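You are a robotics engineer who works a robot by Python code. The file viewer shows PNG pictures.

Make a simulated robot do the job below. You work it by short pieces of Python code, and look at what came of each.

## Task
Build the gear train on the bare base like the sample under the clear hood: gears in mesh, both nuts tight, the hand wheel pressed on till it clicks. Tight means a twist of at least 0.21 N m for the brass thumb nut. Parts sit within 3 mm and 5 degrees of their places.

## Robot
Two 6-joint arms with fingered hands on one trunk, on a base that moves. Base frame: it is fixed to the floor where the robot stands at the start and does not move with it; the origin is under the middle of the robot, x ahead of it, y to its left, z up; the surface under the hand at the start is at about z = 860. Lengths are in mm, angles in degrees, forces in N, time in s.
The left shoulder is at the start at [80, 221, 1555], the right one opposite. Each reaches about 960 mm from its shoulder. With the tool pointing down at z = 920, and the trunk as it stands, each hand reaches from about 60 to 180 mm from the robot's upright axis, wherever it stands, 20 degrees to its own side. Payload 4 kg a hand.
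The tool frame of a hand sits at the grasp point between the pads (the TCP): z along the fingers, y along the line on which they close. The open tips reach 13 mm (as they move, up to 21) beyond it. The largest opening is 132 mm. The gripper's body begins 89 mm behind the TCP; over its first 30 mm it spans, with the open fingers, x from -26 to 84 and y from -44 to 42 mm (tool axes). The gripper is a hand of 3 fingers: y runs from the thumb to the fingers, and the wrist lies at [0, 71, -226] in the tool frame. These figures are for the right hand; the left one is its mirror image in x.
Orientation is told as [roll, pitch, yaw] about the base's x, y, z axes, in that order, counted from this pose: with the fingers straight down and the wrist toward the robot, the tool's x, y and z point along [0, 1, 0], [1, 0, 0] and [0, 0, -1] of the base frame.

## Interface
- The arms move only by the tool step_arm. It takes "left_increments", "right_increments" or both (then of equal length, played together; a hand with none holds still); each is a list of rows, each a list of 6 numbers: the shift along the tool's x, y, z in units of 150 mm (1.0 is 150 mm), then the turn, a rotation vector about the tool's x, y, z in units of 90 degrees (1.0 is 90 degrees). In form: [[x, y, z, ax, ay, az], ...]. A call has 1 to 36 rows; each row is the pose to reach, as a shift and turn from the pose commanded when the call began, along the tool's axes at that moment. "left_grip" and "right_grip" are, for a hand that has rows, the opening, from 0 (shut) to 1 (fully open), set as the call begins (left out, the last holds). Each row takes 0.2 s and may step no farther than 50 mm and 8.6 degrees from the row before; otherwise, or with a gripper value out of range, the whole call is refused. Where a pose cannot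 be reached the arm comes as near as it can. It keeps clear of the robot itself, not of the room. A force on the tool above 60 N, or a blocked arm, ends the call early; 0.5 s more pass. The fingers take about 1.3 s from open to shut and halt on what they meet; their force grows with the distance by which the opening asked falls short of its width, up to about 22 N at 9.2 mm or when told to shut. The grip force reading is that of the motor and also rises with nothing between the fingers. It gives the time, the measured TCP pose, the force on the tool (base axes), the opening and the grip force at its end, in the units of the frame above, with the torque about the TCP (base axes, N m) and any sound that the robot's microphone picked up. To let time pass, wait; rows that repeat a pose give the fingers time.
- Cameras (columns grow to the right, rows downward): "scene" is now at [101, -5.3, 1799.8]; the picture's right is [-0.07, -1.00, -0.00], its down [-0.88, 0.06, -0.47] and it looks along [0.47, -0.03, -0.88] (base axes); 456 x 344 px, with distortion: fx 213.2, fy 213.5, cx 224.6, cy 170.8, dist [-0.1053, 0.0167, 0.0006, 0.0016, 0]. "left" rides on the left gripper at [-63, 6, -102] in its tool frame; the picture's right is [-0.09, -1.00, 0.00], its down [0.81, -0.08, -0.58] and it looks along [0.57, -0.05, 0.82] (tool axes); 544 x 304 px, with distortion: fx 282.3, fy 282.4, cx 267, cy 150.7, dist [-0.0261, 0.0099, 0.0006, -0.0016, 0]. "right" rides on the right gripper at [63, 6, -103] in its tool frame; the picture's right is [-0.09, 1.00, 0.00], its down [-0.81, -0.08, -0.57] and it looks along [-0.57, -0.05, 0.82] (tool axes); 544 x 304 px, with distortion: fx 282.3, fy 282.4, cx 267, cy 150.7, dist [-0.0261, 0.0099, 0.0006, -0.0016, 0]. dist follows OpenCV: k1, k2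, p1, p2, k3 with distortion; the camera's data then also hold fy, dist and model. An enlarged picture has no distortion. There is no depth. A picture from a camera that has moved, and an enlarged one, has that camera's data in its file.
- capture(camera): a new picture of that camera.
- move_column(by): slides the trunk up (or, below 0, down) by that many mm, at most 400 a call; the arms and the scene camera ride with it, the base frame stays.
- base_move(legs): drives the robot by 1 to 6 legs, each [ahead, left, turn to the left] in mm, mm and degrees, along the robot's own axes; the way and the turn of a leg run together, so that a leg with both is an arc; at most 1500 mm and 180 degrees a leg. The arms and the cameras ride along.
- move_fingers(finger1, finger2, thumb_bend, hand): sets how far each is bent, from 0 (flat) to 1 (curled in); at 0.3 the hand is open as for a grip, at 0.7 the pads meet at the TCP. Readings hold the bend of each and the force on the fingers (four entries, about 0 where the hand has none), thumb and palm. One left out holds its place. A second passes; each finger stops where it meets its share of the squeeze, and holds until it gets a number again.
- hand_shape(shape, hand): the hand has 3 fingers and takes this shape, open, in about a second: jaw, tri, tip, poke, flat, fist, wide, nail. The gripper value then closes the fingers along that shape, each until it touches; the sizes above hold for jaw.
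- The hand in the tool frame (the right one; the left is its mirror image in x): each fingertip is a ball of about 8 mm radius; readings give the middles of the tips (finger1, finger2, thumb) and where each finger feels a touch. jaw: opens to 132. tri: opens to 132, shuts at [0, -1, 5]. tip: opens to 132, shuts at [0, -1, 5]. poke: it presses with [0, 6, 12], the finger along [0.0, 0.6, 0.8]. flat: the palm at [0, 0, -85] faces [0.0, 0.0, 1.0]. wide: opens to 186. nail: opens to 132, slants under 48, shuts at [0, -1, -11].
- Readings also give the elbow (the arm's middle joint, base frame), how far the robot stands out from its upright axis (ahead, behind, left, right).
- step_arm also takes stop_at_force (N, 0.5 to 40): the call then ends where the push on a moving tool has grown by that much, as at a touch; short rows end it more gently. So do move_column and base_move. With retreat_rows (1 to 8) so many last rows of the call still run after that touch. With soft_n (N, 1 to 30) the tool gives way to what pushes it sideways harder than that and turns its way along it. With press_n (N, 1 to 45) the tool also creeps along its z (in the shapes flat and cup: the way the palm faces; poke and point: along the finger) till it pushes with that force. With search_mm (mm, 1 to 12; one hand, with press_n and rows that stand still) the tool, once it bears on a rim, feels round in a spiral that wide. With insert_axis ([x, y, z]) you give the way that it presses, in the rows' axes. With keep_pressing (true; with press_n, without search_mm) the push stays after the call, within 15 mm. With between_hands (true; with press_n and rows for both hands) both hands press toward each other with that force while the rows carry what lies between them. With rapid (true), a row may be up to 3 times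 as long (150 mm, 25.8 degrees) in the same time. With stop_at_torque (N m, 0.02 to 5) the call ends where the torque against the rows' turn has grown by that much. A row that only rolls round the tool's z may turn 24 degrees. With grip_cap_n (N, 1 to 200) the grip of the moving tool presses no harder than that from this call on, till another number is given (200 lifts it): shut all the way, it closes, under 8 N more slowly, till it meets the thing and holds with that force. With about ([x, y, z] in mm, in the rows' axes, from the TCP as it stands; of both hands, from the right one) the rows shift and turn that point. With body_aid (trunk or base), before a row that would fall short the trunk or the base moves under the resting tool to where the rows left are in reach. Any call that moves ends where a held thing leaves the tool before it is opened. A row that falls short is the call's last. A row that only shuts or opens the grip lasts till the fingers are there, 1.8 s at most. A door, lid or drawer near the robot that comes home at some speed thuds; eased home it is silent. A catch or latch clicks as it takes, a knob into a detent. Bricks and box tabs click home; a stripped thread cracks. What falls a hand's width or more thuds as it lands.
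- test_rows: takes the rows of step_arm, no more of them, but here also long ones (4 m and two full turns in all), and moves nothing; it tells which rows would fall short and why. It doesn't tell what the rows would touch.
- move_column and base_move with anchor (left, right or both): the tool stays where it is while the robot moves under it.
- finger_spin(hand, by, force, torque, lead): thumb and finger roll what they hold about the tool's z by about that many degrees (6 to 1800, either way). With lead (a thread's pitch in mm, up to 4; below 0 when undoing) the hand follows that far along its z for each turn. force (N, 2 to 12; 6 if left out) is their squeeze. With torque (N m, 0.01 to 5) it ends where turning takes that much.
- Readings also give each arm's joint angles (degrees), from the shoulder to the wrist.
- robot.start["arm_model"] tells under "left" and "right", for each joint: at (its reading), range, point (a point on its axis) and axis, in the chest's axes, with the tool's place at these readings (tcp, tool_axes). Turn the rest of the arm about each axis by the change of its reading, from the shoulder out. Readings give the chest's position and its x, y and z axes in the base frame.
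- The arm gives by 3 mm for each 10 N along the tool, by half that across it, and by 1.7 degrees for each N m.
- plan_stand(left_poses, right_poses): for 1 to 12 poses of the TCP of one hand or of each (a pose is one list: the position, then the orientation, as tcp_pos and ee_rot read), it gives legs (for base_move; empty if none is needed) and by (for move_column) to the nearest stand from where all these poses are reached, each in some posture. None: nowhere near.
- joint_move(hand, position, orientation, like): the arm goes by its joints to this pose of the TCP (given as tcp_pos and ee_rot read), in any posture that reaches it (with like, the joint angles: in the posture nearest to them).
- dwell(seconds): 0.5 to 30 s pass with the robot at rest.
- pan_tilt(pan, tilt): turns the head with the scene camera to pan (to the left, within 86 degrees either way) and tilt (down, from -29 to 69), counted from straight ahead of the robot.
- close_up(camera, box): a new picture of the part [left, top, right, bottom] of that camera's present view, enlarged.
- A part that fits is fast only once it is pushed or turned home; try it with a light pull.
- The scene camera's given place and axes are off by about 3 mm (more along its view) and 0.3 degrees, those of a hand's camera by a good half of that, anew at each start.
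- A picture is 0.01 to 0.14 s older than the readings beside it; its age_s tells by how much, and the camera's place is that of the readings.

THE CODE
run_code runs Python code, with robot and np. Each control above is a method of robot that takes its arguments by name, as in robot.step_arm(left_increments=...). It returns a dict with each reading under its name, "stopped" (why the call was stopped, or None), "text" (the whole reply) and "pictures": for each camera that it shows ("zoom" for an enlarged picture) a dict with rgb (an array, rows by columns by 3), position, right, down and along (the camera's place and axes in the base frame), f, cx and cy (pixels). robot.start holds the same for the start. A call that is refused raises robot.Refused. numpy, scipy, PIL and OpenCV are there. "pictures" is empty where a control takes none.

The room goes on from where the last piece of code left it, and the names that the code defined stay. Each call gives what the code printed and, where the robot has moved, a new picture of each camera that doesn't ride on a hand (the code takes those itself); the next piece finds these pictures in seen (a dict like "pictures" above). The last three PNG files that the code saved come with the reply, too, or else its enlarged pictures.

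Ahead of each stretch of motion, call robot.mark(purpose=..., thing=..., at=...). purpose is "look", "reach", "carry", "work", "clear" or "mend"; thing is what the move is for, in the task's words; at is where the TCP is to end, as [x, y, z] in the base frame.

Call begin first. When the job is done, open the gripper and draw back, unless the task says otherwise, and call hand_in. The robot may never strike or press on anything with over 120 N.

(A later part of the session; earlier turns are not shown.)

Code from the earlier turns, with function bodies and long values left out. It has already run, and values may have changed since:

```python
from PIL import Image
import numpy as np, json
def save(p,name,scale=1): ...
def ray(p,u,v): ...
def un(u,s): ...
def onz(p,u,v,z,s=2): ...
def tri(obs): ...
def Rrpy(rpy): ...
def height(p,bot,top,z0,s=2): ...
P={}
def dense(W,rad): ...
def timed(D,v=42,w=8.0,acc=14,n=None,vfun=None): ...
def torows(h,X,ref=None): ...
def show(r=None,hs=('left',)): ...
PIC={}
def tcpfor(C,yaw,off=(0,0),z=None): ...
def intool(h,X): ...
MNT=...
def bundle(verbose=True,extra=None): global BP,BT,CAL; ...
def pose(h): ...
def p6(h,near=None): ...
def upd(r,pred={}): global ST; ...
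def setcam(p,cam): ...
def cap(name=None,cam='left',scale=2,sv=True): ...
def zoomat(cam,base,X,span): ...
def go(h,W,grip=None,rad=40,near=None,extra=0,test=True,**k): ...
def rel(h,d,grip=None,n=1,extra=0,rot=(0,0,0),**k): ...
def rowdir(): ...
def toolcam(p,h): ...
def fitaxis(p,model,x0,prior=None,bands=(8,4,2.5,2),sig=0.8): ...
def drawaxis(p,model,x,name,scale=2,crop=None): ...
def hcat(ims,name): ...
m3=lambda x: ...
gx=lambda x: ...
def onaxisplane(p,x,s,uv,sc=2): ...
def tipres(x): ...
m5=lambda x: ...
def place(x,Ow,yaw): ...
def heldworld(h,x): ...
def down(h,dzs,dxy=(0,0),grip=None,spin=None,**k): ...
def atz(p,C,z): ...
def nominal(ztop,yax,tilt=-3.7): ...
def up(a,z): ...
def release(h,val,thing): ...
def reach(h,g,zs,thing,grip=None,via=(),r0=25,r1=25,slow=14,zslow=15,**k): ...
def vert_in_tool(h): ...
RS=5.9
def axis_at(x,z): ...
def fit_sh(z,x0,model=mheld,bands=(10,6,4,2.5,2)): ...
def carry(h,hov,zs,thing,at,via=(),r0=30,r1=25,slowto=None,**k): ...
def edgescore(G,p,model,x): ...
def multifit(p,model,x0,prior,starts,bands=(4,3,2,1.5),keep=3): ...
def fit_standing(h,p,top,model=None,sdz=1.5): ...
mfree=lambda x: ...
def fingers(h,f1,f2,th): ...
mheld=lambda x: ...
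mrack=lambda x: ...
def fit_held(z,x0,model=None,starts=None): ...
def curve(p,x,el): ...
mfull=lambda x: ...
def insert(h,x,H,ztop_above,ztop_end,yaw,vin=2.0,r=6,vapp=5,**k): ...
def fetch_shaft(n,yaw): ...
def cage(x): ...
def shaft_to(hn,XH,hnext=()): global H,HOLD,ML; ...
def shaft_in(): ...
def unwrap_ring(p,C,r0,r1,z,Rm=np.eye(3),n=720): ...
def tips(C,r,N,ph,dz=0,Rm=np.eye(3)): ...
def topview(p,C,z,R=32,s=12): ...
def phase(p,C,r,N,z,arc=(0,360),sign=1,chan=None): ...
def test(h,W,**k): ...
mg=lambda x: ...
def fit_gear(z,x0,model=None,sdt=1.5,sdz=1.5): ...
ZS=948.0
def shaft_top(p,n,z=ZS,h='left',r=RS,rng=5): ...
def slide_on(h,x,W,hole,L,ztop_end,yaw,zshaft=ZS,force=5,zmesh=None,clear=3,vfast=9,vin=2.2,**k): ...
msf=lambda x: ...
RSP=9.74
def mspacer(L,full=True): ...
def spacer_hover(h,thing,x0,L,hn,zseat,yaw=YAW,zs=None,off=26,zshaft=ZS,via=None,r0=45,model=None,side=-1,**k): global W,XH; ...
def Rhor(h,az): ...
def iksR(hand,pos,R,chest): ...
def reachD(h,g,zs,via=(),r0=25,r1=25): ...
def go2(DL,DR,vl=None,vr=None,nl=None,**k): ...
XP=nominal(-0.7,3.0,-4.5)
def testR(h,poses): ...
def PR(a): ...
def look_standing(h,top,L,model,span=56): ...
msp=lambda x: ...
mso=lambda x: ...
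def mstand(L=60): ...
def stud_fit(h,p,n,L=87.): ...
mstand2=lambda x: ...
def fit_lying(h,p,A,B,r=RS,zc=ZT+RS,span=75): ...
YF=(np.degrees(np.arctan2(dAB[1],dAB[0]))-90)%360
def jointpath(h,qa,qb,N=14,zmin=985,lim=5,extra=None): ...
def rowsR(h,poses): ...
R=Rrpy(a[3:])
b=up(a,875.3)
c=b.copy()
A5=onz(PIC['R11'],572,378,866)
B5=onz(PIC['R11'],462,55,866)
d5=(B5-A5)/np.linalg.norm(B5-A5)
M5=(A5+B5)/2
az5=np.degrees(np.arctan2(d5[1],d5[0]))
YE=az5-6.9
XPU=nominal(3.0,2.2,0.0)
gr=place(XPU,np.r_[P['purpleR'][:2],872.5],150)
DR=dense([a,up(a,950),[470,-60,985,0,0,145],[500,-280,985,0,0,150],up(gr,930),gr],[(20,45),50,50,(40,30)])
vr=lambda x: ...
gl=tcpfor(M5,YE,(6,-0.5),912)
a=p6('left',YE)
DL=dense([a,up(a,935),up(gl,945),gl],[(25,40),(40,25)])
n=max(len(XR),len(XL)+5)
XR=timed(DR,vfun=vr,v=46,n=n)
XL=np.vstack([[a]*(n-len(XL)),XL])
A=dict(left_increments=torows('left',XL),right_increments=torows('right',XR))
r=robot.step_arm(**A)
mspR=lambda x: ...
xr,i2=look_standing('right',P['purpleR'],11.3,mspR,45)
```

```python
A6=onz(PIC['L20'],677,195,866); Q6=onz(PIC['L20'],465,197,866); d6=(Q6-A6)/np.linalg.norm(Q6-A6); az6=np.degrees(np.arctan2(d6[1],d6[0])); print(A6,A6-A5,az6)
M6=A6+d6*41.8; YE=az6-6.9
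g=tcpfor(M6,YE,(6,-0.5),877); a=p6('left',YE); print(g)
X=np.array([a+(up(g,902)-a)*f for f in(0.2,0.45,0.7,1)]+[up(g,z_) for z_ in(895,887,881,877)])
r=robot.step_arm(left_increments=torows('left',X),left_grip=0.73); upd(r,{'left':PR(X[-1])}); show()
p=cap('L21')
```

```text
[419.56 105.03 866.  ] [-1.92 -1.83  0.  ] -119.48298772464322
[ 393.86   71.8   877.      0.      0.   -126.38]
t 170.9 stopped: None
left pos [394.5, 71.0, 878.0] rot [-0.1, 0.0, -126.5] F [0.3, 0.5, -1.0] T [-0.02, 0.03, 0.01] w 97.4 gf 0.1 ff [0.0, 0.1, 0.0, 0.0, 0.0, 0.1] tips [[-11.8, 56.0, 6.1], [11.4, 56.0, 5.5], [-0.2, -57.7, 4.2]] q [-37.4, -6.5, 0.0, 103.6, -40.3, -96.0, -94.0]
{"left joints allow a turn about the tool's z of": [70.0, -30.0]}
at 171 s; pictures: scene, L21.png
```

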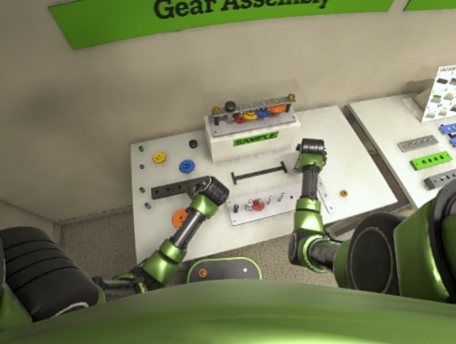

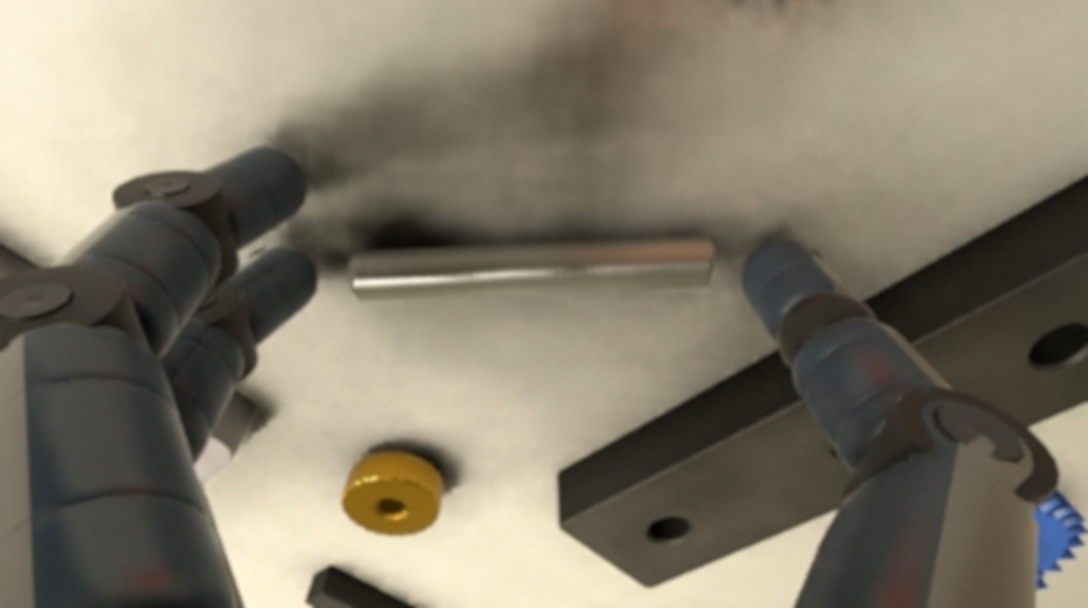

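```python
A7=onz(PIC['L21'],712,263,866); B7=onz(PIC['L21'],354,277,866); a7,b7=intool('left',A7),intool('left',B7); print(a7,b7,np.linalg.norm(A7-B7))
d7=(B7-A7)/np.linalg.norm(B7-A7); M7=(A7+B7)/2; az7=np.degrees(np.arctan2(d7[1],d7[0])); YE=az7-6.9
g=tcpfor(M7,YE,(5.7,-0.8),875.5); print(g,p6('left'))
go('left',[g],n=1,test=False,grip=0.68,near=YE)
r=rel('left',[0,0,0],extra=3,press_n=3); show()
p=cap('L22')
```

```text
[  1.25 -43.32  11.49] [13.06 41.05 11.41] 85.19436303564336
[ 395.24   70.51  875.5     0.      0.   -125.41] [ 393.92   71.19  877.46   -0.08    0.04 -126.47]
t 172.6 stopped: None
left pos [394.9, 70.3, 874.6] rot [0.0, -0.2, -125.5] F [-0.8, 0.2, 3.8] T [-0.08, 0.12, 0.02] w 90.0 gf 0.0 ff [3.1, 0.1, 0.0, 0.0, 0.0, 0.0] tips [[-12.2, 53.4, 5.5], [12.6, 52.3, 5.7], [-0.7, -54.0, 2.6]] q [-37.1, -6.0, 0.0, 102.7, -40.1, -96.2, -93.1]
{'left_mean force': [0.1, 0.39, 1.62], 'left_touch': [[-11.2, 56.0, 14.3], None, None], 'right_mean force': [0.03, -0.38, 0.05], "left joints allow a turn about the tool's z of": [70.0, -30.0]}
at 173 s; pictures: scene, L22.png
```

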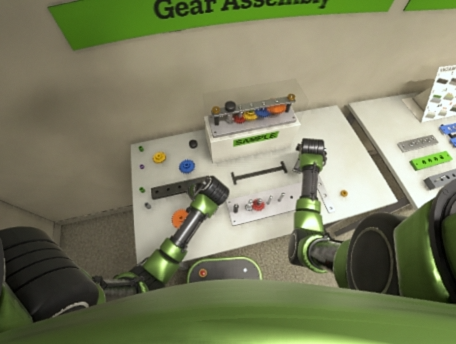

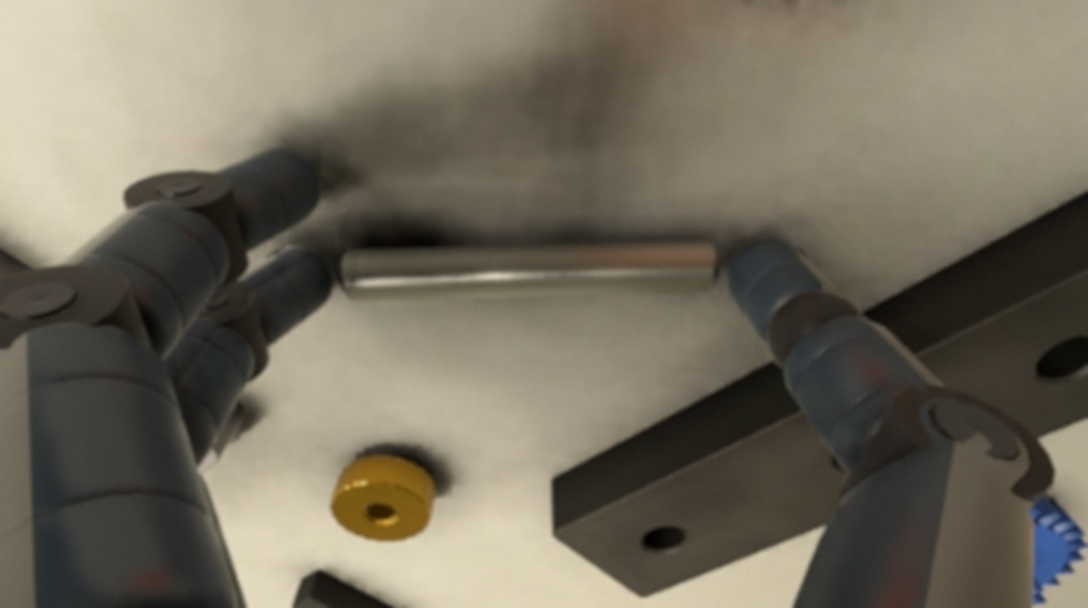

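```python
a=p6('left'); g=a.copy(); g[4]=-1.7; g[2]-=1.6
go('left',[g],n=1,test=False); show()
r=rel('left',[0,0,0],extra=4,grip=0.58,press_n=3,grip_cap_n=12); show()
p=cap('L23',sv=False); t,R=pose('left'); z=zoomat('left',p,t+R@[6,0,8],80); PIC['n0']=z; save(z,'t.png',2)
```

```text
t 173.4 stopped: None
left pos [395.0, 70.4, 874.5] rot [-0.2, -0.8, -125.5] F [-0.4, -1.3, 5.6] T [0.3, -0.22, 0.02] w 89.0 gf 0.0 ff [0.0, 0.1, 0.0, 0.0, 5.8, 0.0] tips [[-12.2, 53.4, 5.5], [12.6, 52.3, 5.7], [-0.7, -54.0, 2.6]] q [-36.6, -6.0, 0.0, 102.8, -39.5, -95.9, -93.4]
{'left_touch': [None, None, [0.2, -60.0, 13.9]], "left joints allow a turn about the tool's z of": [70.0, -30.0]}
t 175.3 stopped: None
left pos [395.1, 69.9, 874.8] rot [-0.1, -1.1, -125.5] F [-0.2, -0.6, 3.0] T [0.15, -0.12, 0.0] w 76.9 gf 2.1 ff [0.0, 3.2, 0.1, 0.0, 7.2, 0.0] tips [[-11.7, 43.1, 5.0], [12.3, 47.9, 5.1], [0.0, -48.7, 4.1]] q [-36.6, -6.0, 0.0, 102.8, -39.3, -96.0, -93.5]
{'left_mean force': [0.1, 0.38, 3.63], 'left_touch': [None, [10.7, 43.0, 5.3], [0.6, -48.7, 9.1]], 'right_mean force': [0.07, -0.16, 0.01], "left joints allow a turn about the tool's z of": [70.0, -30.0]}
at 175 s; pictures: scene, t.png
```

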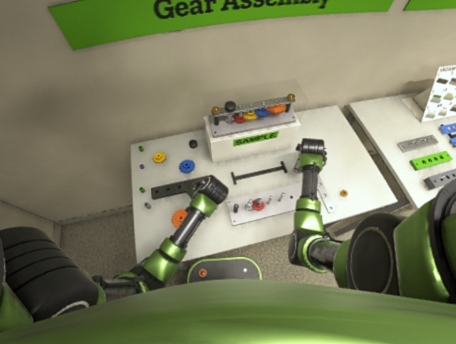

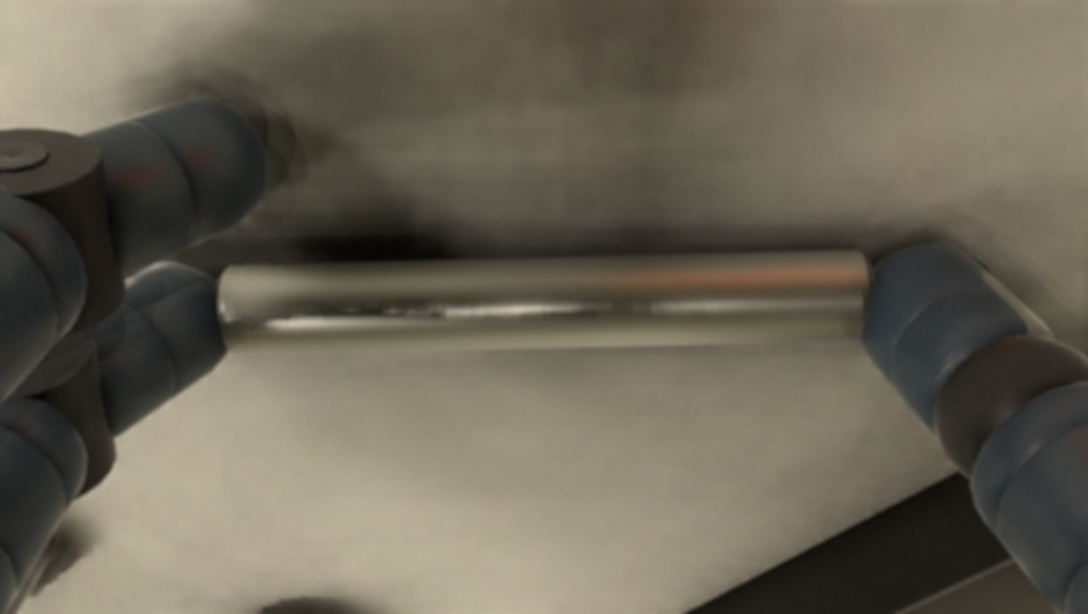

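```python
r=rel('left',[0,0,0],extra=2,grip=0.51,grip_cap_n=12); show()
down('left',[-2,-4,-7]); show()
p=cap('L23',sv=False); t,R=pose('left'); z=zoomat('left',p,t+R@[6,0,8],80); PIC['n1']=z
hcat([Image.fromarray(PIC[k]['rgb']) for k in('n0','n1')],'t.png')
```

```text
t 176.7 stopped: None
left pos [395.4, 70.6, 874.5] rot [-0.1, -1.0, -125.5] F [0.5, 0.7, 2.1] T [0.2, -0.12, 0.0] w 71.4 gf 9.9 ff [0.0, 8.0, 0.1, 0.1, 11.6, 0.0] tips [[-12.1, 35.3, 4.7], [12.3, 47.9, 5.1], [0.3, -47.2, 3.9]] q [-36.5, -6.0, 0.0, 102.8, -39.3, -95.9, -93.6]
{'left_mean force': [0.71, 0.39, 2.97], 'left_touch': [None, [11.2, 43.4, 5.0], [1.0, -43.7, 7.2]], 'right_mean force': [0.09, 0.04, -0.14], "left joints allow a turn about the tool's z of": [70.0, -30.0]}
t 177.7 stopped: None
left pos [395.5, 70.7, 880.2] rot [-0.1, -1.4, -125.5] F [-0.1, 0.8, -0.7] T [0.0, -0.01, -0.05] w 71.4 gf 9.3 ff [0.1, 8.6, 0.0, 0.0, 8.7, 0.0] tips [[-12.1, 35.3, 4.7], [11.8, 50.0, 5.0], [0.4, -45.7, 3.0]] q [-36.3, -6.0, 0.0, 104.0, -39.0, -96.7, -94.3]
{'left_touch': [None, [11.4, 44.9, 5.5], [0.4, -39.7, 3.9]], "left joints allow a turn about the tool's z of": [70.0, -30.0]}
at 178 s; pictures: scene, t.png
```

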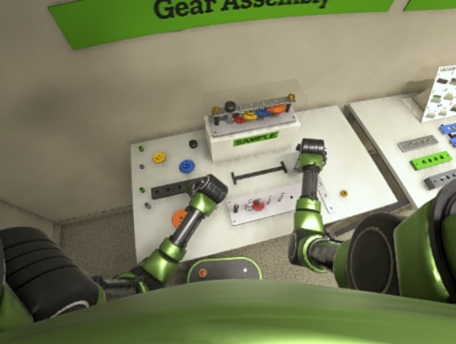

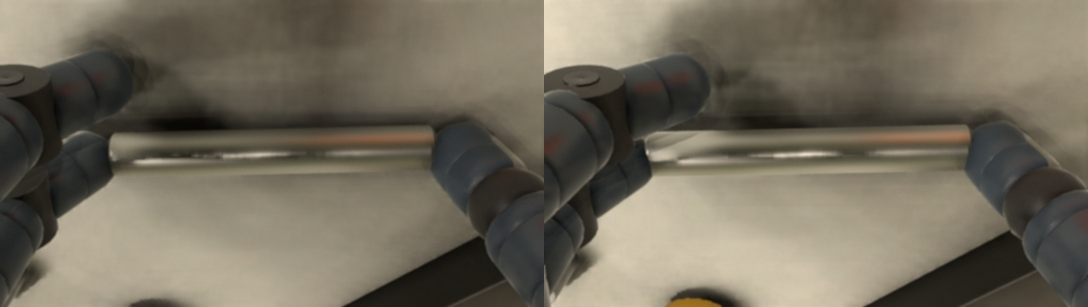

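```python
Bc,Tc,hc=height(PIC['L22'],(553,483),(555,529),860); print(Bc,Tc,hc, tri([(PIC['L20'],551,438,2),(PIC['L22'],555,529,2),(PIC['R10'],279,374,2)][:2]))
z=PIC['n1']; pz=toolcam(z,'left')
def ontoolz(p,u,v,zt,s=1):
    o,d=ray(p,un(u,s),un(v,s)); return o+d*(zt-o[2])/d[2]
ea,eb=ontoolz(pz,425,147,8.0),ontoolz(pz,104,154,9.2); print(ea,eb,np.linalg.norm(ea-eb))
CORNER=np.array([Tc[0],Tc[1],881.0]); azS=236.; dS=np.array([np.cos(np.radians(azS)),np.sin(np.radians(azS)),0])
off=np.degrees(np.arctan2((eb-ea)[0],(eb-ea)[1])); yawP=azS-off-360; Bw=CORNER+32*dS
g=tcpfor(Bw,yawP,eb[:2],893.5); g[4]=-1.4; print(off,g)
robot.mark(purpose='mend',thing='fallen plain shaft onto the rack corner',at=[float(v) for v in g[:3]])
a=p6('left',yawP)
go('left',[up(a,908),up(g,908),up(g,899)],rad=[(12,20),(15,6)],v=22,acc=7,near=yawP); show()
p=cap('L24')
```

```text
[476.16  30.97 860.  ] [476.25  31.14 876.65] 16.650273976298536 (array([488.12,  25.27, 868.05]), [0.3456861522887711, 0.3456861522886941])
[  0.06 -40.15   8.  ] [10.95 44.65  9.2 ] 85.50594615430066
7.319132632693851 [ 479.61   45.38  893.5     0.     -1.4  -131.32]
t 180.1 stopped: None
left pos [479.6, 47.4, 899.2] rot [0.0, -1.6, -131.3] F [-0.3, -0.4, -0.7] T [-0.02, -0.04, 0.0] w 71.4 gf 9.1 ff [0.1, 8.0, 0.1, 0.1, 8.0, 0.0] tips [[-12.1, 35.3, 4.7], [11.8, 50.0, 5.0], [0.4, -45.7, 3.0]] q [-32.1, 5.7, 0.0, 94.1, -37.9, -92.0, -103.3]
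{'left_touch': [None, [11.2, 44.5, 4.7], [1.1, -40.0, 3.7]], "left joints allow a turn about the tool's z of": [60.0, -40.0]}
at 180 s; pictures: scene, L24.png
```

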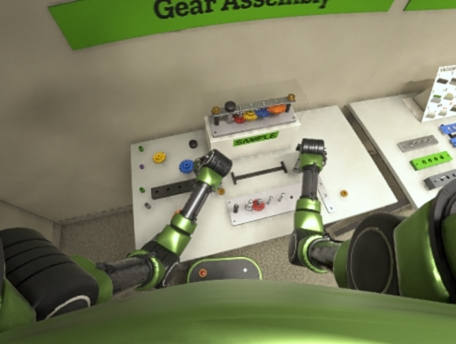

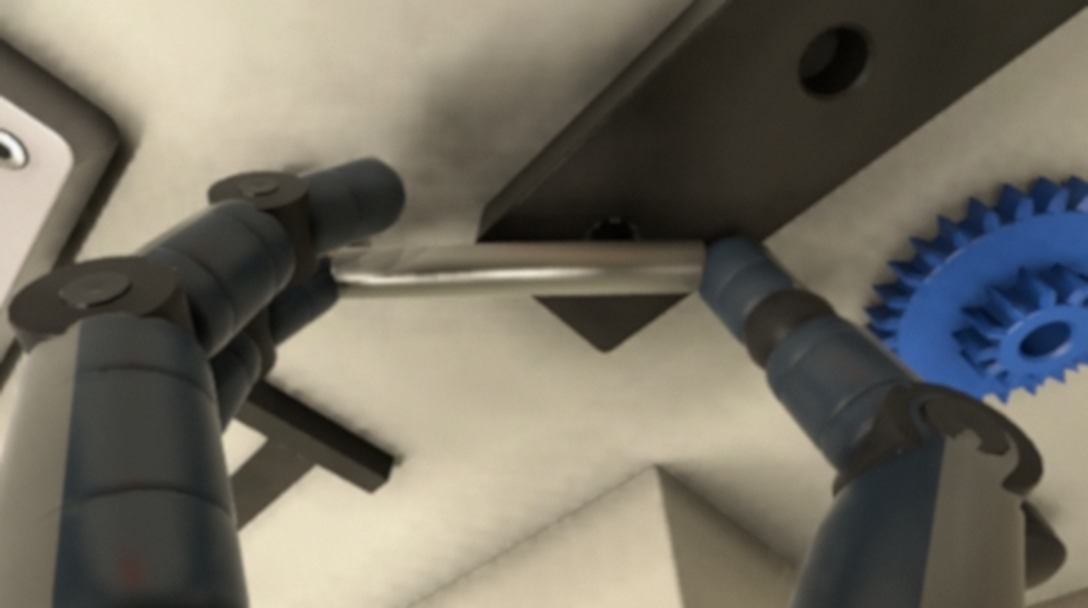

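```python
print(tri([(PIC['L24'],606,352,2),(PIC['L22'],645,596,2),(PIC['L20'],627,497,2)]))
print(tri([(PIC['L24'],834,62,2),(PIC['L20'],964,268,2),(PIC['R10'],533,436,2)]))
for zz in(877,879,881):
    c=onz(PIC['L24'],477,243,zz); print(zz,c,intool('left',c),onz(PIC['L24'],834,62,zz),onz(PIC['L24'],606,352,zz))
t,R=pose('left'); z=zoomat('left',PIC['L24'],t+R@[6,10,15],50); save(z,'t.png',2); PIC['n2']=z
```

```text
(array([524.34,  39.66, 877.5 ]), [0.17493268559231118, 0.2406514224089644, 0.25958329154872417])
(array([495.77, 145.88, 858.53]), [20.88448646535716, 30.498818869082946, 11.222429549635832])
877 [476.13  31.76 877.  ] [ 7.18 12.75 22.21] [485.48 119.39 877.  ] [524.85  39.59 877.  ]
879 [475.39  32.64 879.  ] [ 6.04 12.63 20.2 ] [484.59 118.86 879.  ] [523.33  40.34 879.  ]
881 [474.66  33.52 881.  ] [ 4.91 12.51 18.2 ] [483.71 118.33 881.  ] [521.81  41.1  881.  ]
at 180 s; pictures: t.png
```

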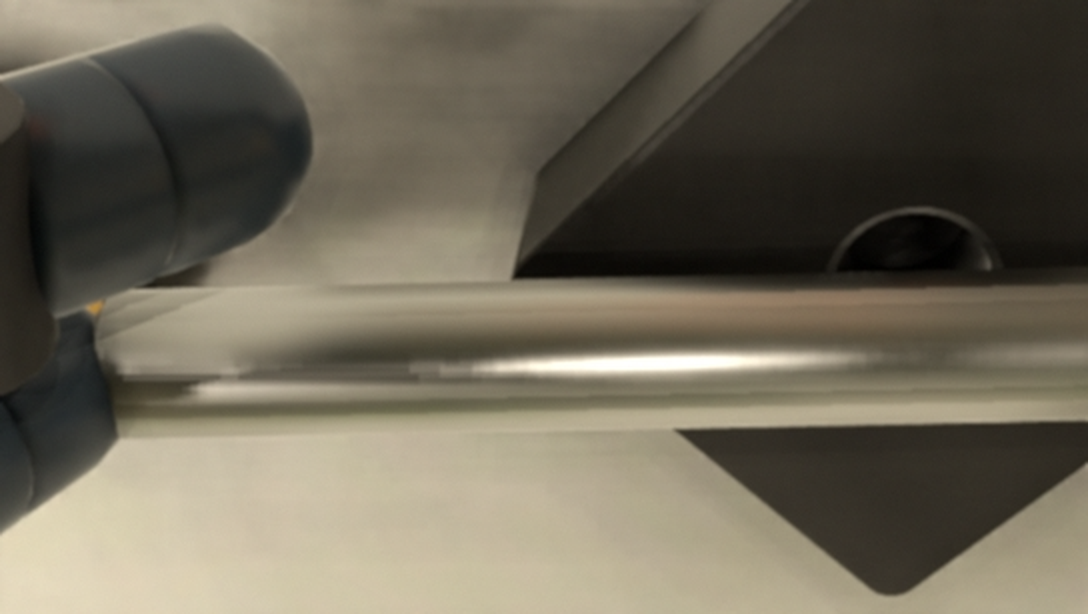

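```python
down('left',[2.5,4.5,5.5,6.5,7.5,8.5,9.5],stop_at_force=2); show()
rel('left',[0,0,0],grip=0.72); show()
p=cap('L25')
```

```text
STOPPED stopped in row 5 (left hand): the force on the tool changed by as much as was asked; the commanded pose now lies on the row's line, as far along as the tool got
t 181.6 stopped: stopped in row 5 (left hand): the force on the tool changed by as much as was asked; the commanded pose now lies on the row's line, as far along as the tool got
left pos [480.3, 47.0, 894.1] rot [-0.1, -1.6, -131.2] F [0.3, -1.3, -0.8] T [0.02, 0.03, 0.0] w 71.0 gf 8.4 ff [0.0, 7.4, 0.0, 0.0, 8.0, 0.0] tips [[-12.1, 35.3, 4.7], [11.8, 50.0, 5.0], [0.4, -45.7, 3.0]] q [-32.1, 5.7, 0.0, 93.5, -38.0, -91.5, -102.9]
{'left_touch': [None, [11.1, 45.5, 4.2], [1.3, -41.0, 4.0]], "left joints allow a turn about the tool's z of": [60.0, -40.0], 'stopped in row 5 (left hand)': "the force on the tool changed by as much as was asked; the commanded pose now lies on the row's line, as far along as the tool got"}
t 183.0 stopped: None
left pos [479.8, 46.2, 893.8] rot [-0.1, -1.6, -131.3] F [0.1, 0.6, 0.0] T [0.01, 0.02, 0.0] w 94.2 gf 0.0 ff [0.0, 0.0, 0.0, 0.0, 0.0, 0.0] tips [[-12.0, 55.0, 4.8], [11.8, 56.1, 4.6], [-0.3, -56.9, 4.2]] q [-32.1, 5.7, 0.0, 93.3, -37.9, -91.4, -102.8]
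{'left_mean force': [-0.18, -0.09, 0.5], 'right_mean force': [-0.04, -0.1, -0.07], "left joints allow a turn about the tool's z of": [60.0, -40.0]}
at 183 s; pictures: scene, L25.png
```

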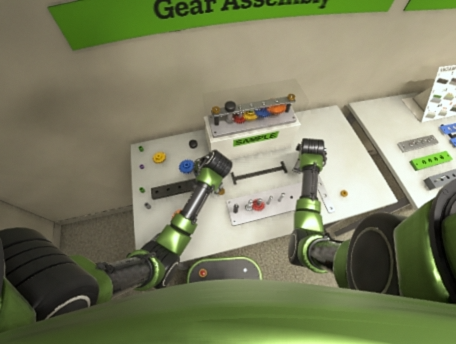

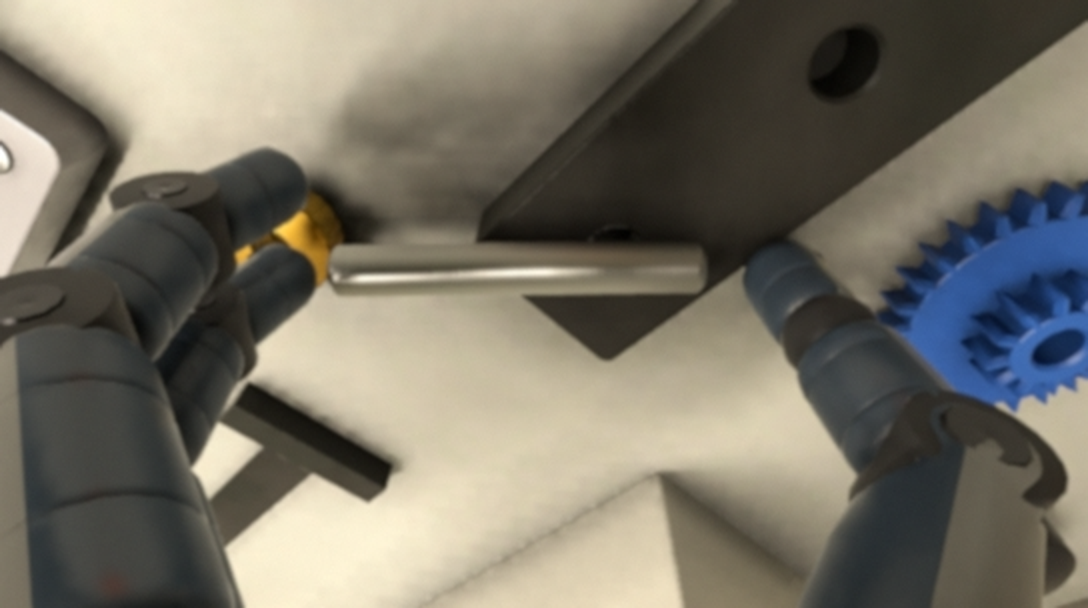

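```python
A8=onz(PIC['L25'],703,270,885.4); B8=onz(PIC['L25'],332,270,885.4); print(A8,B8)
P['greenB']=np.array([474.9,335.3,883.3])
gl=place(XP,P['greenB'],-156); a=p6('left',-156)
robot.mark(purpose='reach',thing='green spacer',at=[float(v) for v in gl[:3]])
go('left',[up(a,945),up(gl,945),up(gl,925)],rad=[(25,45),(45,15)])
a=p6('left',-156); X=np.array([up(gl,z_) for z_ in(920,914,906,896,887,882)])
r=robot.step_arm(left_increments=torows('left',X),left_grip=0.24); upd(r,{'left':PR(X[-1])}); show()
xr,i2=look_standing('right',np.r_[P['purpleR'][:2],872.5],11.7,mspR,45)
d=axis_at(xr,4.5)-[-0.3,2.4]; print(d)
robot.mark(purpose='reach',thing='purple spacer',at=[549,-372,874])
rel('right',[d[0],d[1],0],extra=2,press_n=2); show(hs=('right',))
rel('right',[0,0,0],extra=6,grip=0.0,press_n=2,grip_cap_n=6); show(hs=('right',))
mpu=lambda x:[('ring',0,7.2,0,354),('ring',1.1,6.1,100,260),('ring',0.2,RSP-0.1,0,354),('ring',11.5,RSP,-70,20),('ring',10.6,6.1,150,210)]
p=cap(cam='right'); t,R=pose('right'); z=zoomat('right',p,t+R@[0,2,6],45)
def fit_any(h,z,x0,m,sdx=1.5,sdy=3,sdz=1): return multifit(toolcam(z,h),m,x0,lambda x:[(x[3]-x0[3])/sdx,(x[4]-x0[4])/sdy,(x[2]-x0[2])/sdz],[(a,b,0,0,c) for a in np.arange(-1.5,1.6,.5) for b in np.arange(-2,2.1,.5) for c in(-3,0,3)])
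xp,sd,q=fit_any('right',z,[-0.3,2.5,xr[2]-1,0,0],mpu); print(xp,sd,q); hcat([i2,drawaxis(toolcam(z,'right'),mpu,xp,None,2,130)],'t.png')
```

```text
[507.27  75.39 885.4 ] [457.89   4.68 885.4 ]
t 187.4 stopped: None
left pos [480.7, 337.9, 883.1] rot [0.4, -4.7, -155.9] F [-0.2, -0.3, -0.1] T [0.01, -0.01, 0.02] w 31.6 gf 0.1 ff [0.0, 0.0, 0.0, 0.1, 0.0, 0.0] tips [[-11.5, 22.7, 5.0], [12.0, 25.3, 5.1], [0.3, -23.4, 4.9]] q [15.5, -3.0, 0.0, 101.8, -5.2, -63.8, -170.2]
{"left joints allow a turn about the tool's z of": [0.0, -100.0]}
right [ 0.78  2.76  2.4  -0.14 -0.08 11.54] [0.17 0.03 0.28 0.19 0.18 0.2 ] 0.88 [-1.28  0.18  0.97]
[1.08 0.36]
t 188.3 stopped: None
right pos [549.1, -374.5, 875.5] rot [0.2, -0.1, 149.9] F [-0.4, -0.4, 1.3] T [-0.02, -0.06, 0.03] w 31.4 gf 0.0 ff [0.1, 0.1, 0.0, 0.0, 1.5, 0.1] tips [[12.2, 23.7, 5.0], [-11.9, 24.0, 5.2], [0.0, -24.8, 3.7]] q [16.1, 6.3, 0.0, 89.2, -10.9, -56.7, -163.2]
{'left_mean force': [0.11, 0.18, 0.43], 'right_mean force': [-0.16, -0.45, 0.38], 'right_touch': [None, None, [-0.7, -27.9, 15.0]], "right joints allow a turn about the tool's z of": [120.0, 0.0]}
t 190.6 stopped: None
right pos [549.3, -374.5, 875.1] rot [0.2, -0.1, 149.9] F [0.1, -0.5, 2.3] T [0.0, -0.02, 0.01] w 11.7 gf 5.8 ff [2.3, 3.1, 0.1, 0.0, 6.8, 0.1] tips [[11.8, 13.1, 4.4], [-11.7, 15.9, 5.1], [-0.5, -12.5, 3.2]] q [16.1, 6.3, 0.0, 89.1, -10.9, -56.6, -163.2]
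{'left_mean force': [-0.28, -0.03, -0.02], 'right_mean force': [0.24, -0.29, 1.99], 'right_touch': [[5.6, 8.8, 4.8], [-6.6, 13.0, 5.3], [-1.4, -8.0, 6.9]], "right joints allow a turn about the tool's z of": [120.0, 0.0]}
[-1.27  4.15  1.01  0.28 -1.61] [0.17 0.04 0.29 0.3  0.51] 0.7869822485207101
at 191 s; pictures: scene, t.png
```

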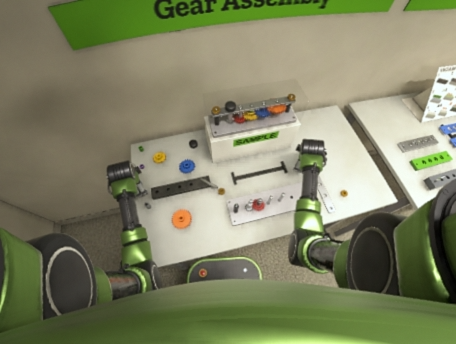

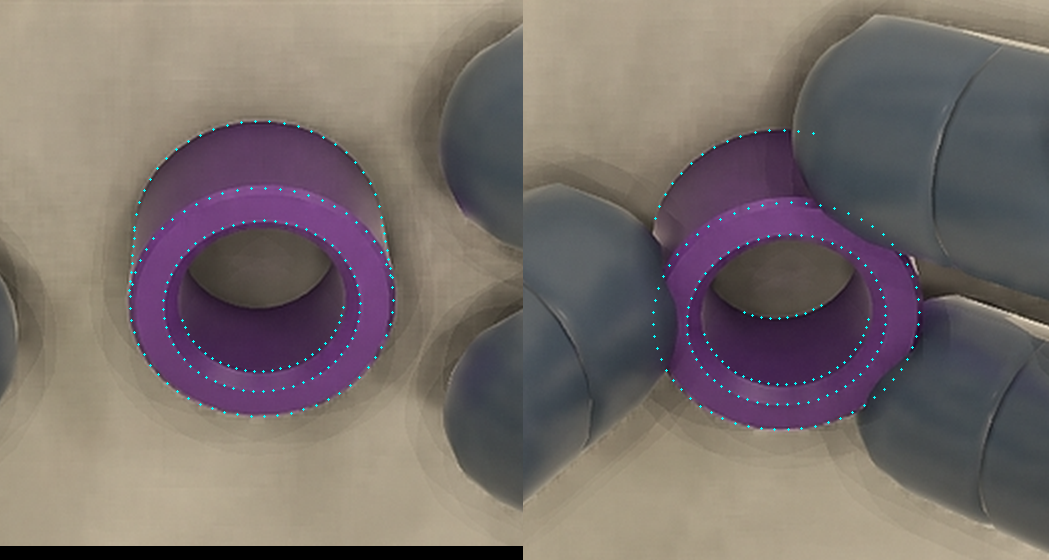

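```python
robot.mark(purpose='carry',thing='purple spacer',at=[float(P['h3'][0]),float(P['h3'][1]),903])
down('right',[-3,-8]); show(hs=('right',))
p=cap(cam='right'); t,R=pose('right'); z=zoomat('right',p,t+R@[0,2,6],45)
xp2,sd,q=fit_any('right',z,xp,mpu); print(xp2,sd,q); hcat([drawaxis(toolcam(z,'right'),mpu,xp2,None,2,130)],'t.png')
```

```text
t 191.6 stopped: None
right pos [549.3, -374.4, 880.9] rot [0.2, -0.2, 149.9] F [-0.1, 0.1, -0.2] T [0.0, -0.01, -0.01] w 11.5 gf 6.3 ff [2.4, 3.3, 0.0, 0.0, 5.0, 0.0] tips [[11.8, 13.1, 4.4], [-11.7, 15.9, 5.1], [-0.5, -12.5, 3.2]] q [16.1, 6.3, 0.0, 90.3, -10.8, -57.9, -163.4]
{'right_touch': [[5.5, 10.3, 5.0], [-6.5, 12.4, 5.2], [-1.8, -5.5, 5.0]], "right joints allow a turn about the tool's z of": [110.0, 0.0]}
[-1.21  4.23  0.97  0.27 -1.88] [0.16 0.03 0.28 0.29 0.51] 0.7988165680473372
at 192 s; pictures: scene, t.png
```

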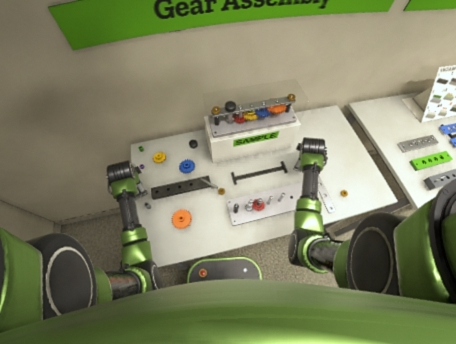

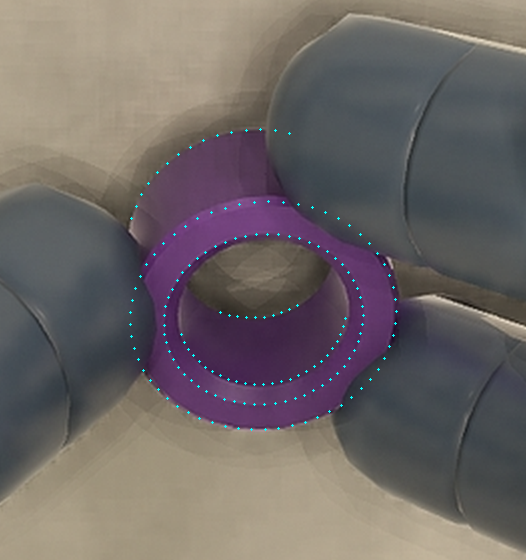

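```python
def extra(X,cal):
    tr=MNT['right'][1]@cal[2,:3]; tl=MNT['left'][1]@cal[1,:3]
    return [(tr[2]-1.4)/0.5,(tr[0]+0.2)/0.5,(tr[1]+0.6)/0.4,(X['purpleR'][2]-871.9)/0.5,(X['so1'][2]-920.6)/0.7,(tl[0]+0.4)/0.5,(tl[1]+0.45)/0.4]
old=CAL['right'].copy(); bundle(1,extra)
for n in('h1','h2','h3','h4','h5','so1','b0','b5','nutR','nutL','orange'): print(n,BP[n],BP[n]-P[n])
z2=setcam(z,'right'); xp2,sd,q=fit_any('right',z2,xp2+[0,0,1.5,0,0],mpu); print(xp2,q)
```

```text
scene [-0.62  0.15 -0.43 -0.39 -0.16 -0.12] sd [2.05 2.3  1.32 0.14 0.13 0.08] 
left [ 0.49 -0.44 -0.06  0.07  0.17 -0.04] sd [0.32 0.55 0.67 0.1  0.08 0.08] ('tool', array([-0.44, -0.45,  0.2 ]))
right [-0.73 -0.29  0.38 -0.19  0.06  0.  ] sd [0.34 0.44 0.47 0.08 0.08 0.08] ('tool', array([ 0.09, -0.73,  0.48]))
{'base': '877.7+-0.5', 'bridge': '867.8+-0.5', 'drive': '966.9+-1.0', 'gear': '883.5+-1.3', 'green': '882.9+-0.8', 'grey': '894.7+-0.9', 'nut': '875.1+-0.7', 'orange': '882.0+-15.0', 'purple': '871.0+-0.5', 'screw': '878.6+-0.5', 'shaft': '948.0+-15.0', 'so': '920.8+-0.5'}
rms 0.2639537319846251 []
h1 [ 363.71 -118.72  877.71] [-0.01 -0.05 -0.32]
h2 [ 370.79 -158.28  877.71] [-0.03 -0.01 -0.32]
h3 [ 378.11 -202.67  877.71] [-0.04 -0.03 -0.32]
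h4 [ 387.33 -251.32  877.71] [-0.04 -0.07 -0.32]
h5 [ 396.85 -305.74  877.71] [-0.05 -0.09 -0.32]
so1 [ 579.44 -490.79  920.79] [-0.17  0.06 -0.42]
b0 [ 638.75 -419.12  867.83] [-0.24  0.06 -0.3 ]
b5 [ 397.4  -459.93  867.83] [-0.03 -0.05 -0.3 ]
nutR [ 399.22 -548.79  875.07] [ 0.01  0.03 -0.26]
nutL [446.79 -11.74 875.07] [-0.11  0.02 -0.26]
orange [336.47 157.59 881.98] [-1.34  0.19 -1.32]
[-1.36  4.15  2.1   0.22 -1.98] 0.7988165680473372
at 192 s; pictures: none, as the robot has not moved
```

```python
for n in BP:
    if n not in('drive','shaft3','shaft4','orange','greenB'): P[n]=BP[n].copy()
P['orange']=np.array([337.3,157.5,883.3]); ZB=877.7; U,FAR=rowdir(); P['sL']=P['h1']-55*U; P['sR']=P['h5']+60*U
YP=166; tx=Rrpy([0,0,YP])[:,0]
hov=place(xp2,np.r_[P['h3'][:2],ZS+11.6+10]+48*tx,YP); print(hov); a=p6('right',YP)
robot.mark(purpose='carry',thing='purple spacer',at=[float(P['h3'][0]),float(P['h3'][1]),903])
go('right',[up(a,940),np.r_[hov[:2]+[75,-48],975,hov[3:5],160],hov],rad=[(35,45),(45,45)],near=YP); show(hs=('right',))
p=cap('R12',cam='right'); W,im=shaft_top(p,'h3',h='right'); t,R=pose('right'); z=zoomat('right',p,t+R@[0,2,6],45)
XH,sd,q=fit_any('right',z,xp2,mpu); print(XH,q); hcat([im,drawaxis(toolcam(z,'right'),mpu,XH,None,1,60)],'t.png')
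```

```text
[ 370.26 -251.6   971.55   -0.22   -1.98  166.  ]
t 195.1 stopped: None
right pos [370.6, -252.7, 970.7] rot [-0.1, -1.8, 165.7] F [0.2, -0.3, -0.2] T [-0.04, 0.02, -0.01] w 11.6 gf 5.9 ff [2.5, 3.5, 0.1, 0.0, 5.3, 0.1] tips [[11.8, 12.3, 3.9], [-11.7, 15.9, 5.1], [-0.5, -12.5, 3.2]] q [4.1, -22.1, 0.0, 132.7, -6.4, -72.9, -170.0]
{'right_touch': [[6.6, 9.2, 5.4], [-6.4, 12.3, 5.6], [-2.6, -6.6, 4.2]], "right joints allow a turn about the tool's z of": [80.0, 0.0]}
top h3 [ 377.99 -202.58  948.76] [-0.12  0.09  0.76] q 0.49
[-1.42  3.72  1.83  1.36 -1.39] 0.834319526627219
at 195 s; pictures: scene, R12.png, t.png
```

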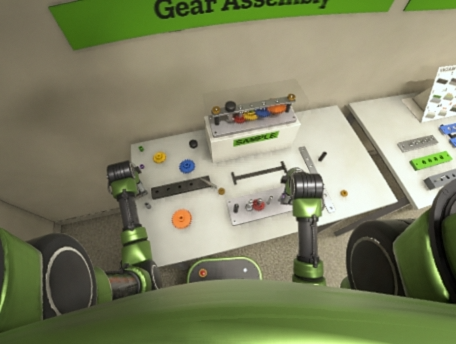

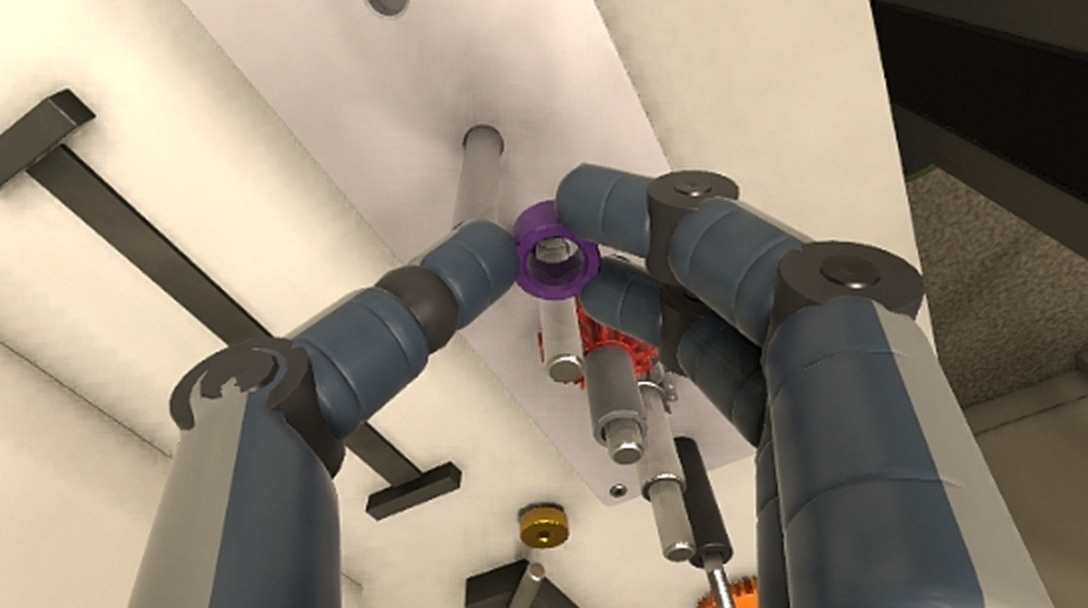

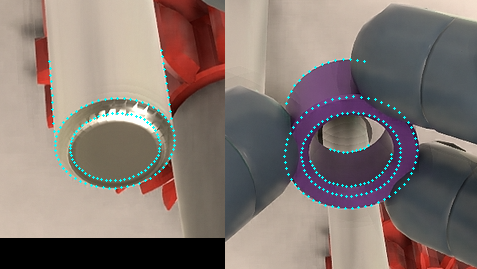

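```python
W2=W-0.3*tx
slide_on('right',XH,W2,P['h3'],11.6,903.5,YP,force=3,zmesh=906); show(hs=('right',)); print(heldworld('right',XH))
p=cap('R13',cam='right')
```

```text
t 200.6 stopped: None
right pos [381.0, -205.3, 907.3] rot [-1.6, -1.3, 166.2] F [0.5, -0.3, -0.2] T [-0.04, 0.0, 0.04] w 11.6 gf 6.3 ff [2.6, 3.5, 0.0, 0.1, 5.3, 0.0] tips [[11.8, 12.3, 3.9], [-11.7, 15.9, 5.1], [-0.5, -12.5, 3.2]] q [-6.5, -22.4, 0.0, 122.1, -12.8, -62.9, -157.0]
{'right_touch': [[5.7, 8.0, 4.9], [-6.7, 12.3, 4.6], [-2.3, -5.6, 3.9]], "right joints allow a turn about the tool's z of": [80.0, -10.0]}
(array([ 377.89, -202.73,  904.59]), array([ 0.,  0., -1.]))
at 201 s; pictures: scene, R13.png
```

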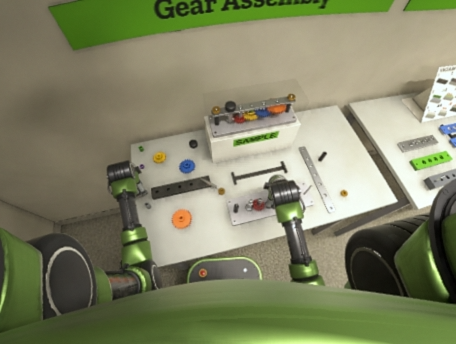

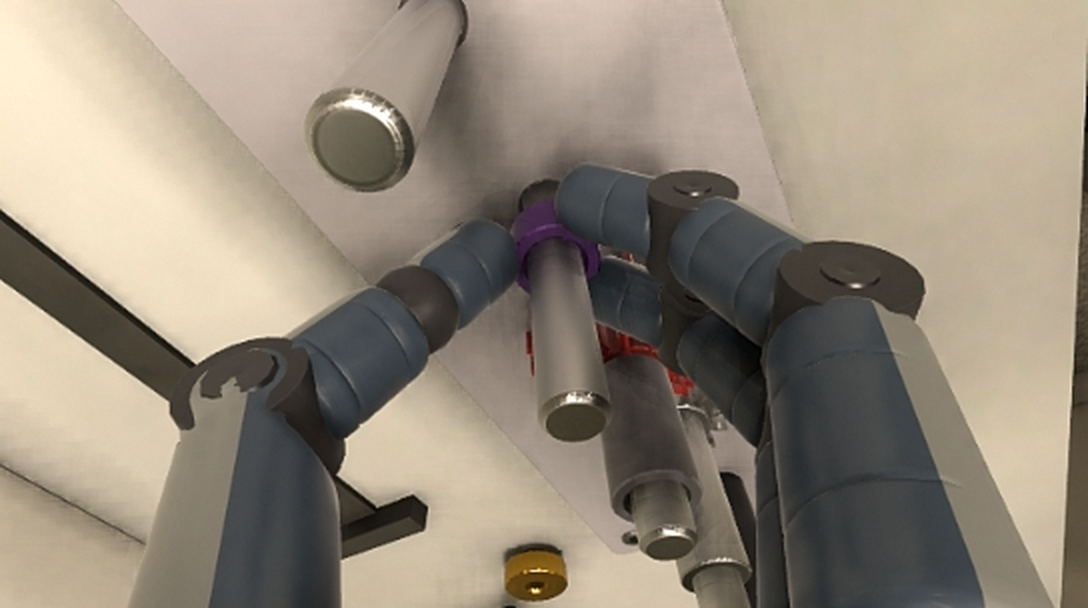

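```python
release('right',0.19,'purple spacer')
p=cap('R14',cam='right',sv=False); z=zoomat('right',p,np.r_[P['h3'][:2],890],45); save(z,'t2.png',1)
d8=(B8-A8)/np.linalg.norm(B8-A8); YF=(np.degrees(np.arctan2(d8[1],d8[0]))-90)%360; G8=B8-18.5*d8; g=tcpfor(G8,YF,(0,-0.5),915); print(g)
a=p6('right',YF); robot.mark(purpose='mend',thing='fallen plain shaft',at=[float(g[0]),float(g[1]),889])
go('right',[up(a,990),np.r_[g[:2]+[-20,-70],990,0,0,YF+6],up(g,945),g],rad=[(18,45),(45,40),(30,20)],near=YF); show(hs=('right',))
p=cap('R15',cam='right'); A9,B9,im=fit_lying('right',p,A8,B8,span=80); hcat([im],'t.png')
```

```text
[468.07  20.13 915.     0.     0.   145.07]
t 205.3 stopped: None
right pos [467.8, 21.1, 912.2] rot [0.3, -0.2, 145.3] F [0.1, 1.3, -0.9] T [0.05, 0.01, -0.04] w 25.0 gf 0.0 ff [0.0, 0.0, 0.0, 0.1, 0.1, 0.0] tips [[12.7, 20.0, 5.2], [-12.2, 20.8, 5.1], [0.6, -22.5, 4.0]] q [-40.6, 8.1, 0.0, 93.3, -38.4, -89.7, -108.7]
{"right joints allow a turn about the tool's z of": [40.0, -60.0]}
lying [507.43  77.64 886.43] [460.79   8.82 886.47] 83.13223084447436 0.7635658914728682
at 205 s; pictures: scene, t2.png, R15.png, t.png
```

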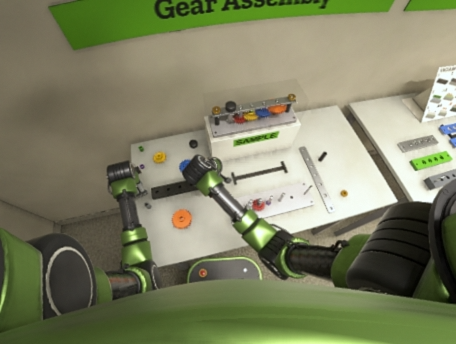

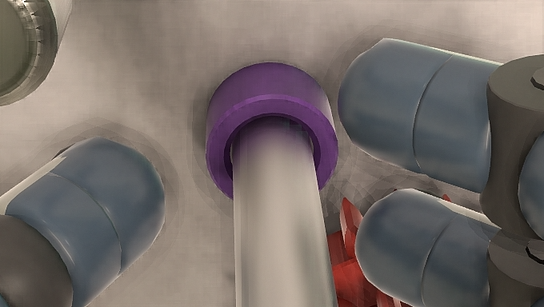

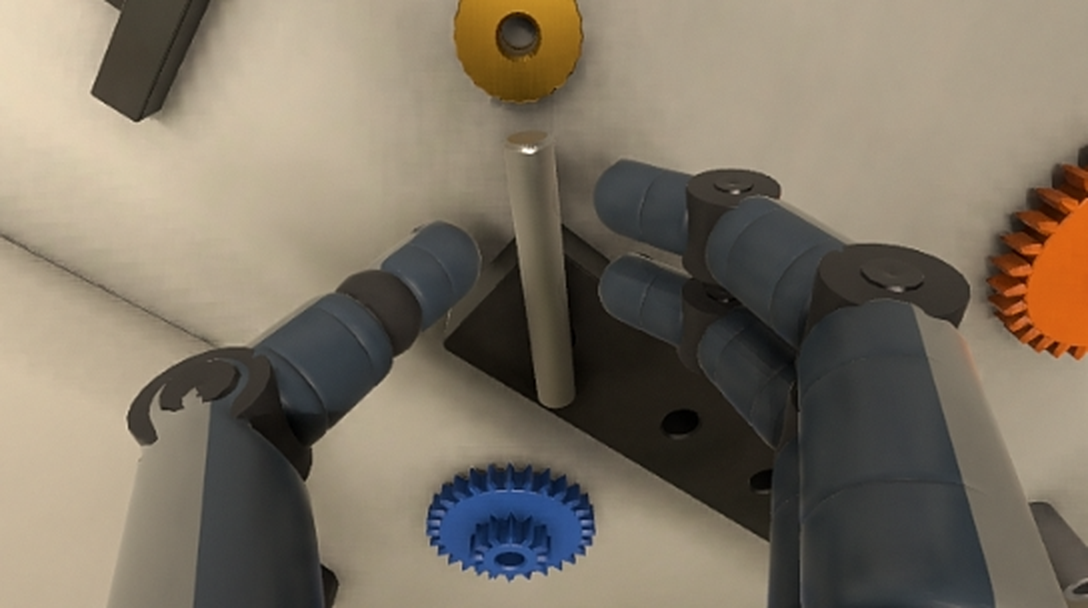

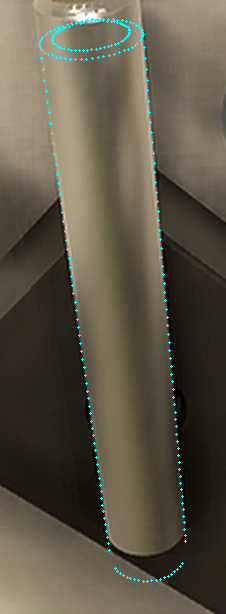

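```python
Bm=onz(PIC['R15'],529,142,885.7); d9=(B9-A9)/np.linalg.norm(B9-A9); print(Bm,(Bm-A9)@d9)
B9=A9+d9*((Bm-A9)@d9); YF=(np.degrees(np.arctan2(d9[1],d9[0]))-90)%360; G9=B9-17.5*d9
g=tcpfor(G9,YF,(0,-0.5),889.6); print(g)
go('right',[up(g,903),g],rad=4,v=9,acc=4,near=YF,stop_at_force=3); show(hs=('right',))
p=cap('R16',cam='right',sv=False); t,R=pose('right'); z=zoomat('right',p,t+R@[-15,0,5],75); PIC['n0']=z; save(z,'t.png',2)
mly=lambda x:[('side',3,80,RS,1,60),('side',3,80,RS,-1,60),('ring',0,4.42,0,354)]
def fit_cross(z,x0,model=mly,prior=None):
    """shaft along the right tool's -x; frame: X=tool z, Y=tool y, Z=-tool x"""
    Rw=np.array([[0,0,1.],[0,1,0],[-1,0,0]]).T; p=toolcam(z,'right'); q=dict(p); q['position']=Rw.T@p['position']
    for k in('right','down','along'): q[k]=Rw.T@p[k]
    x,sd,qq=multifit(q,model,x0,prior or (lambda x:[(x[0]-x0[0])/2,x[3]/1,x[4]/2]),[(a,b,c) for a in(-2,-1,0,1,2) for b in np.arange(-1.5,1.6,.5) for c in np.arange(-3,3.1,.5)])
    return x,sd,qq,drawaxis(q,model,x,None,2,60)
x,sd,q,im=fit_cross(z,[4,-0.5,-17.5,0,0]); print(x,sd,q); hcat([im],'t2.png')
```

```text
[458.49   5.54 885.7 ] 87.1358897722517
[467.95  20.27 889.6    0.     0.   145.87]
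t 207.3 stopped: None
right pos [468.3, 21.2, 891.5] rot [0.2, 0.2, 145.8] F [0.6, 0.8, 0.4] T [0.0, -0.02, 0.0] w 25.0 gf 0.0 ff [0.1, 0.1, 0.0, 0.1, 0.0, 0.0] tips [[12.7, 20.0, 5.2], [-12.2, 20.8, 5.1], [0.6, -22.5, 4.0]] q [-40.7, 7.7, 0.0, 90.0, -38.8, -86.3, -106.6]
{"right joints allow a turn about the tool's z of": [50.0, -60.0]}
[  2.57   0.61 -17.71  -0.59   0.23] [0.74 0.07 0.36 0.74 0.09] 0.8659217877094972
at 207 s; pictures: scene, t.png, t2.png
```

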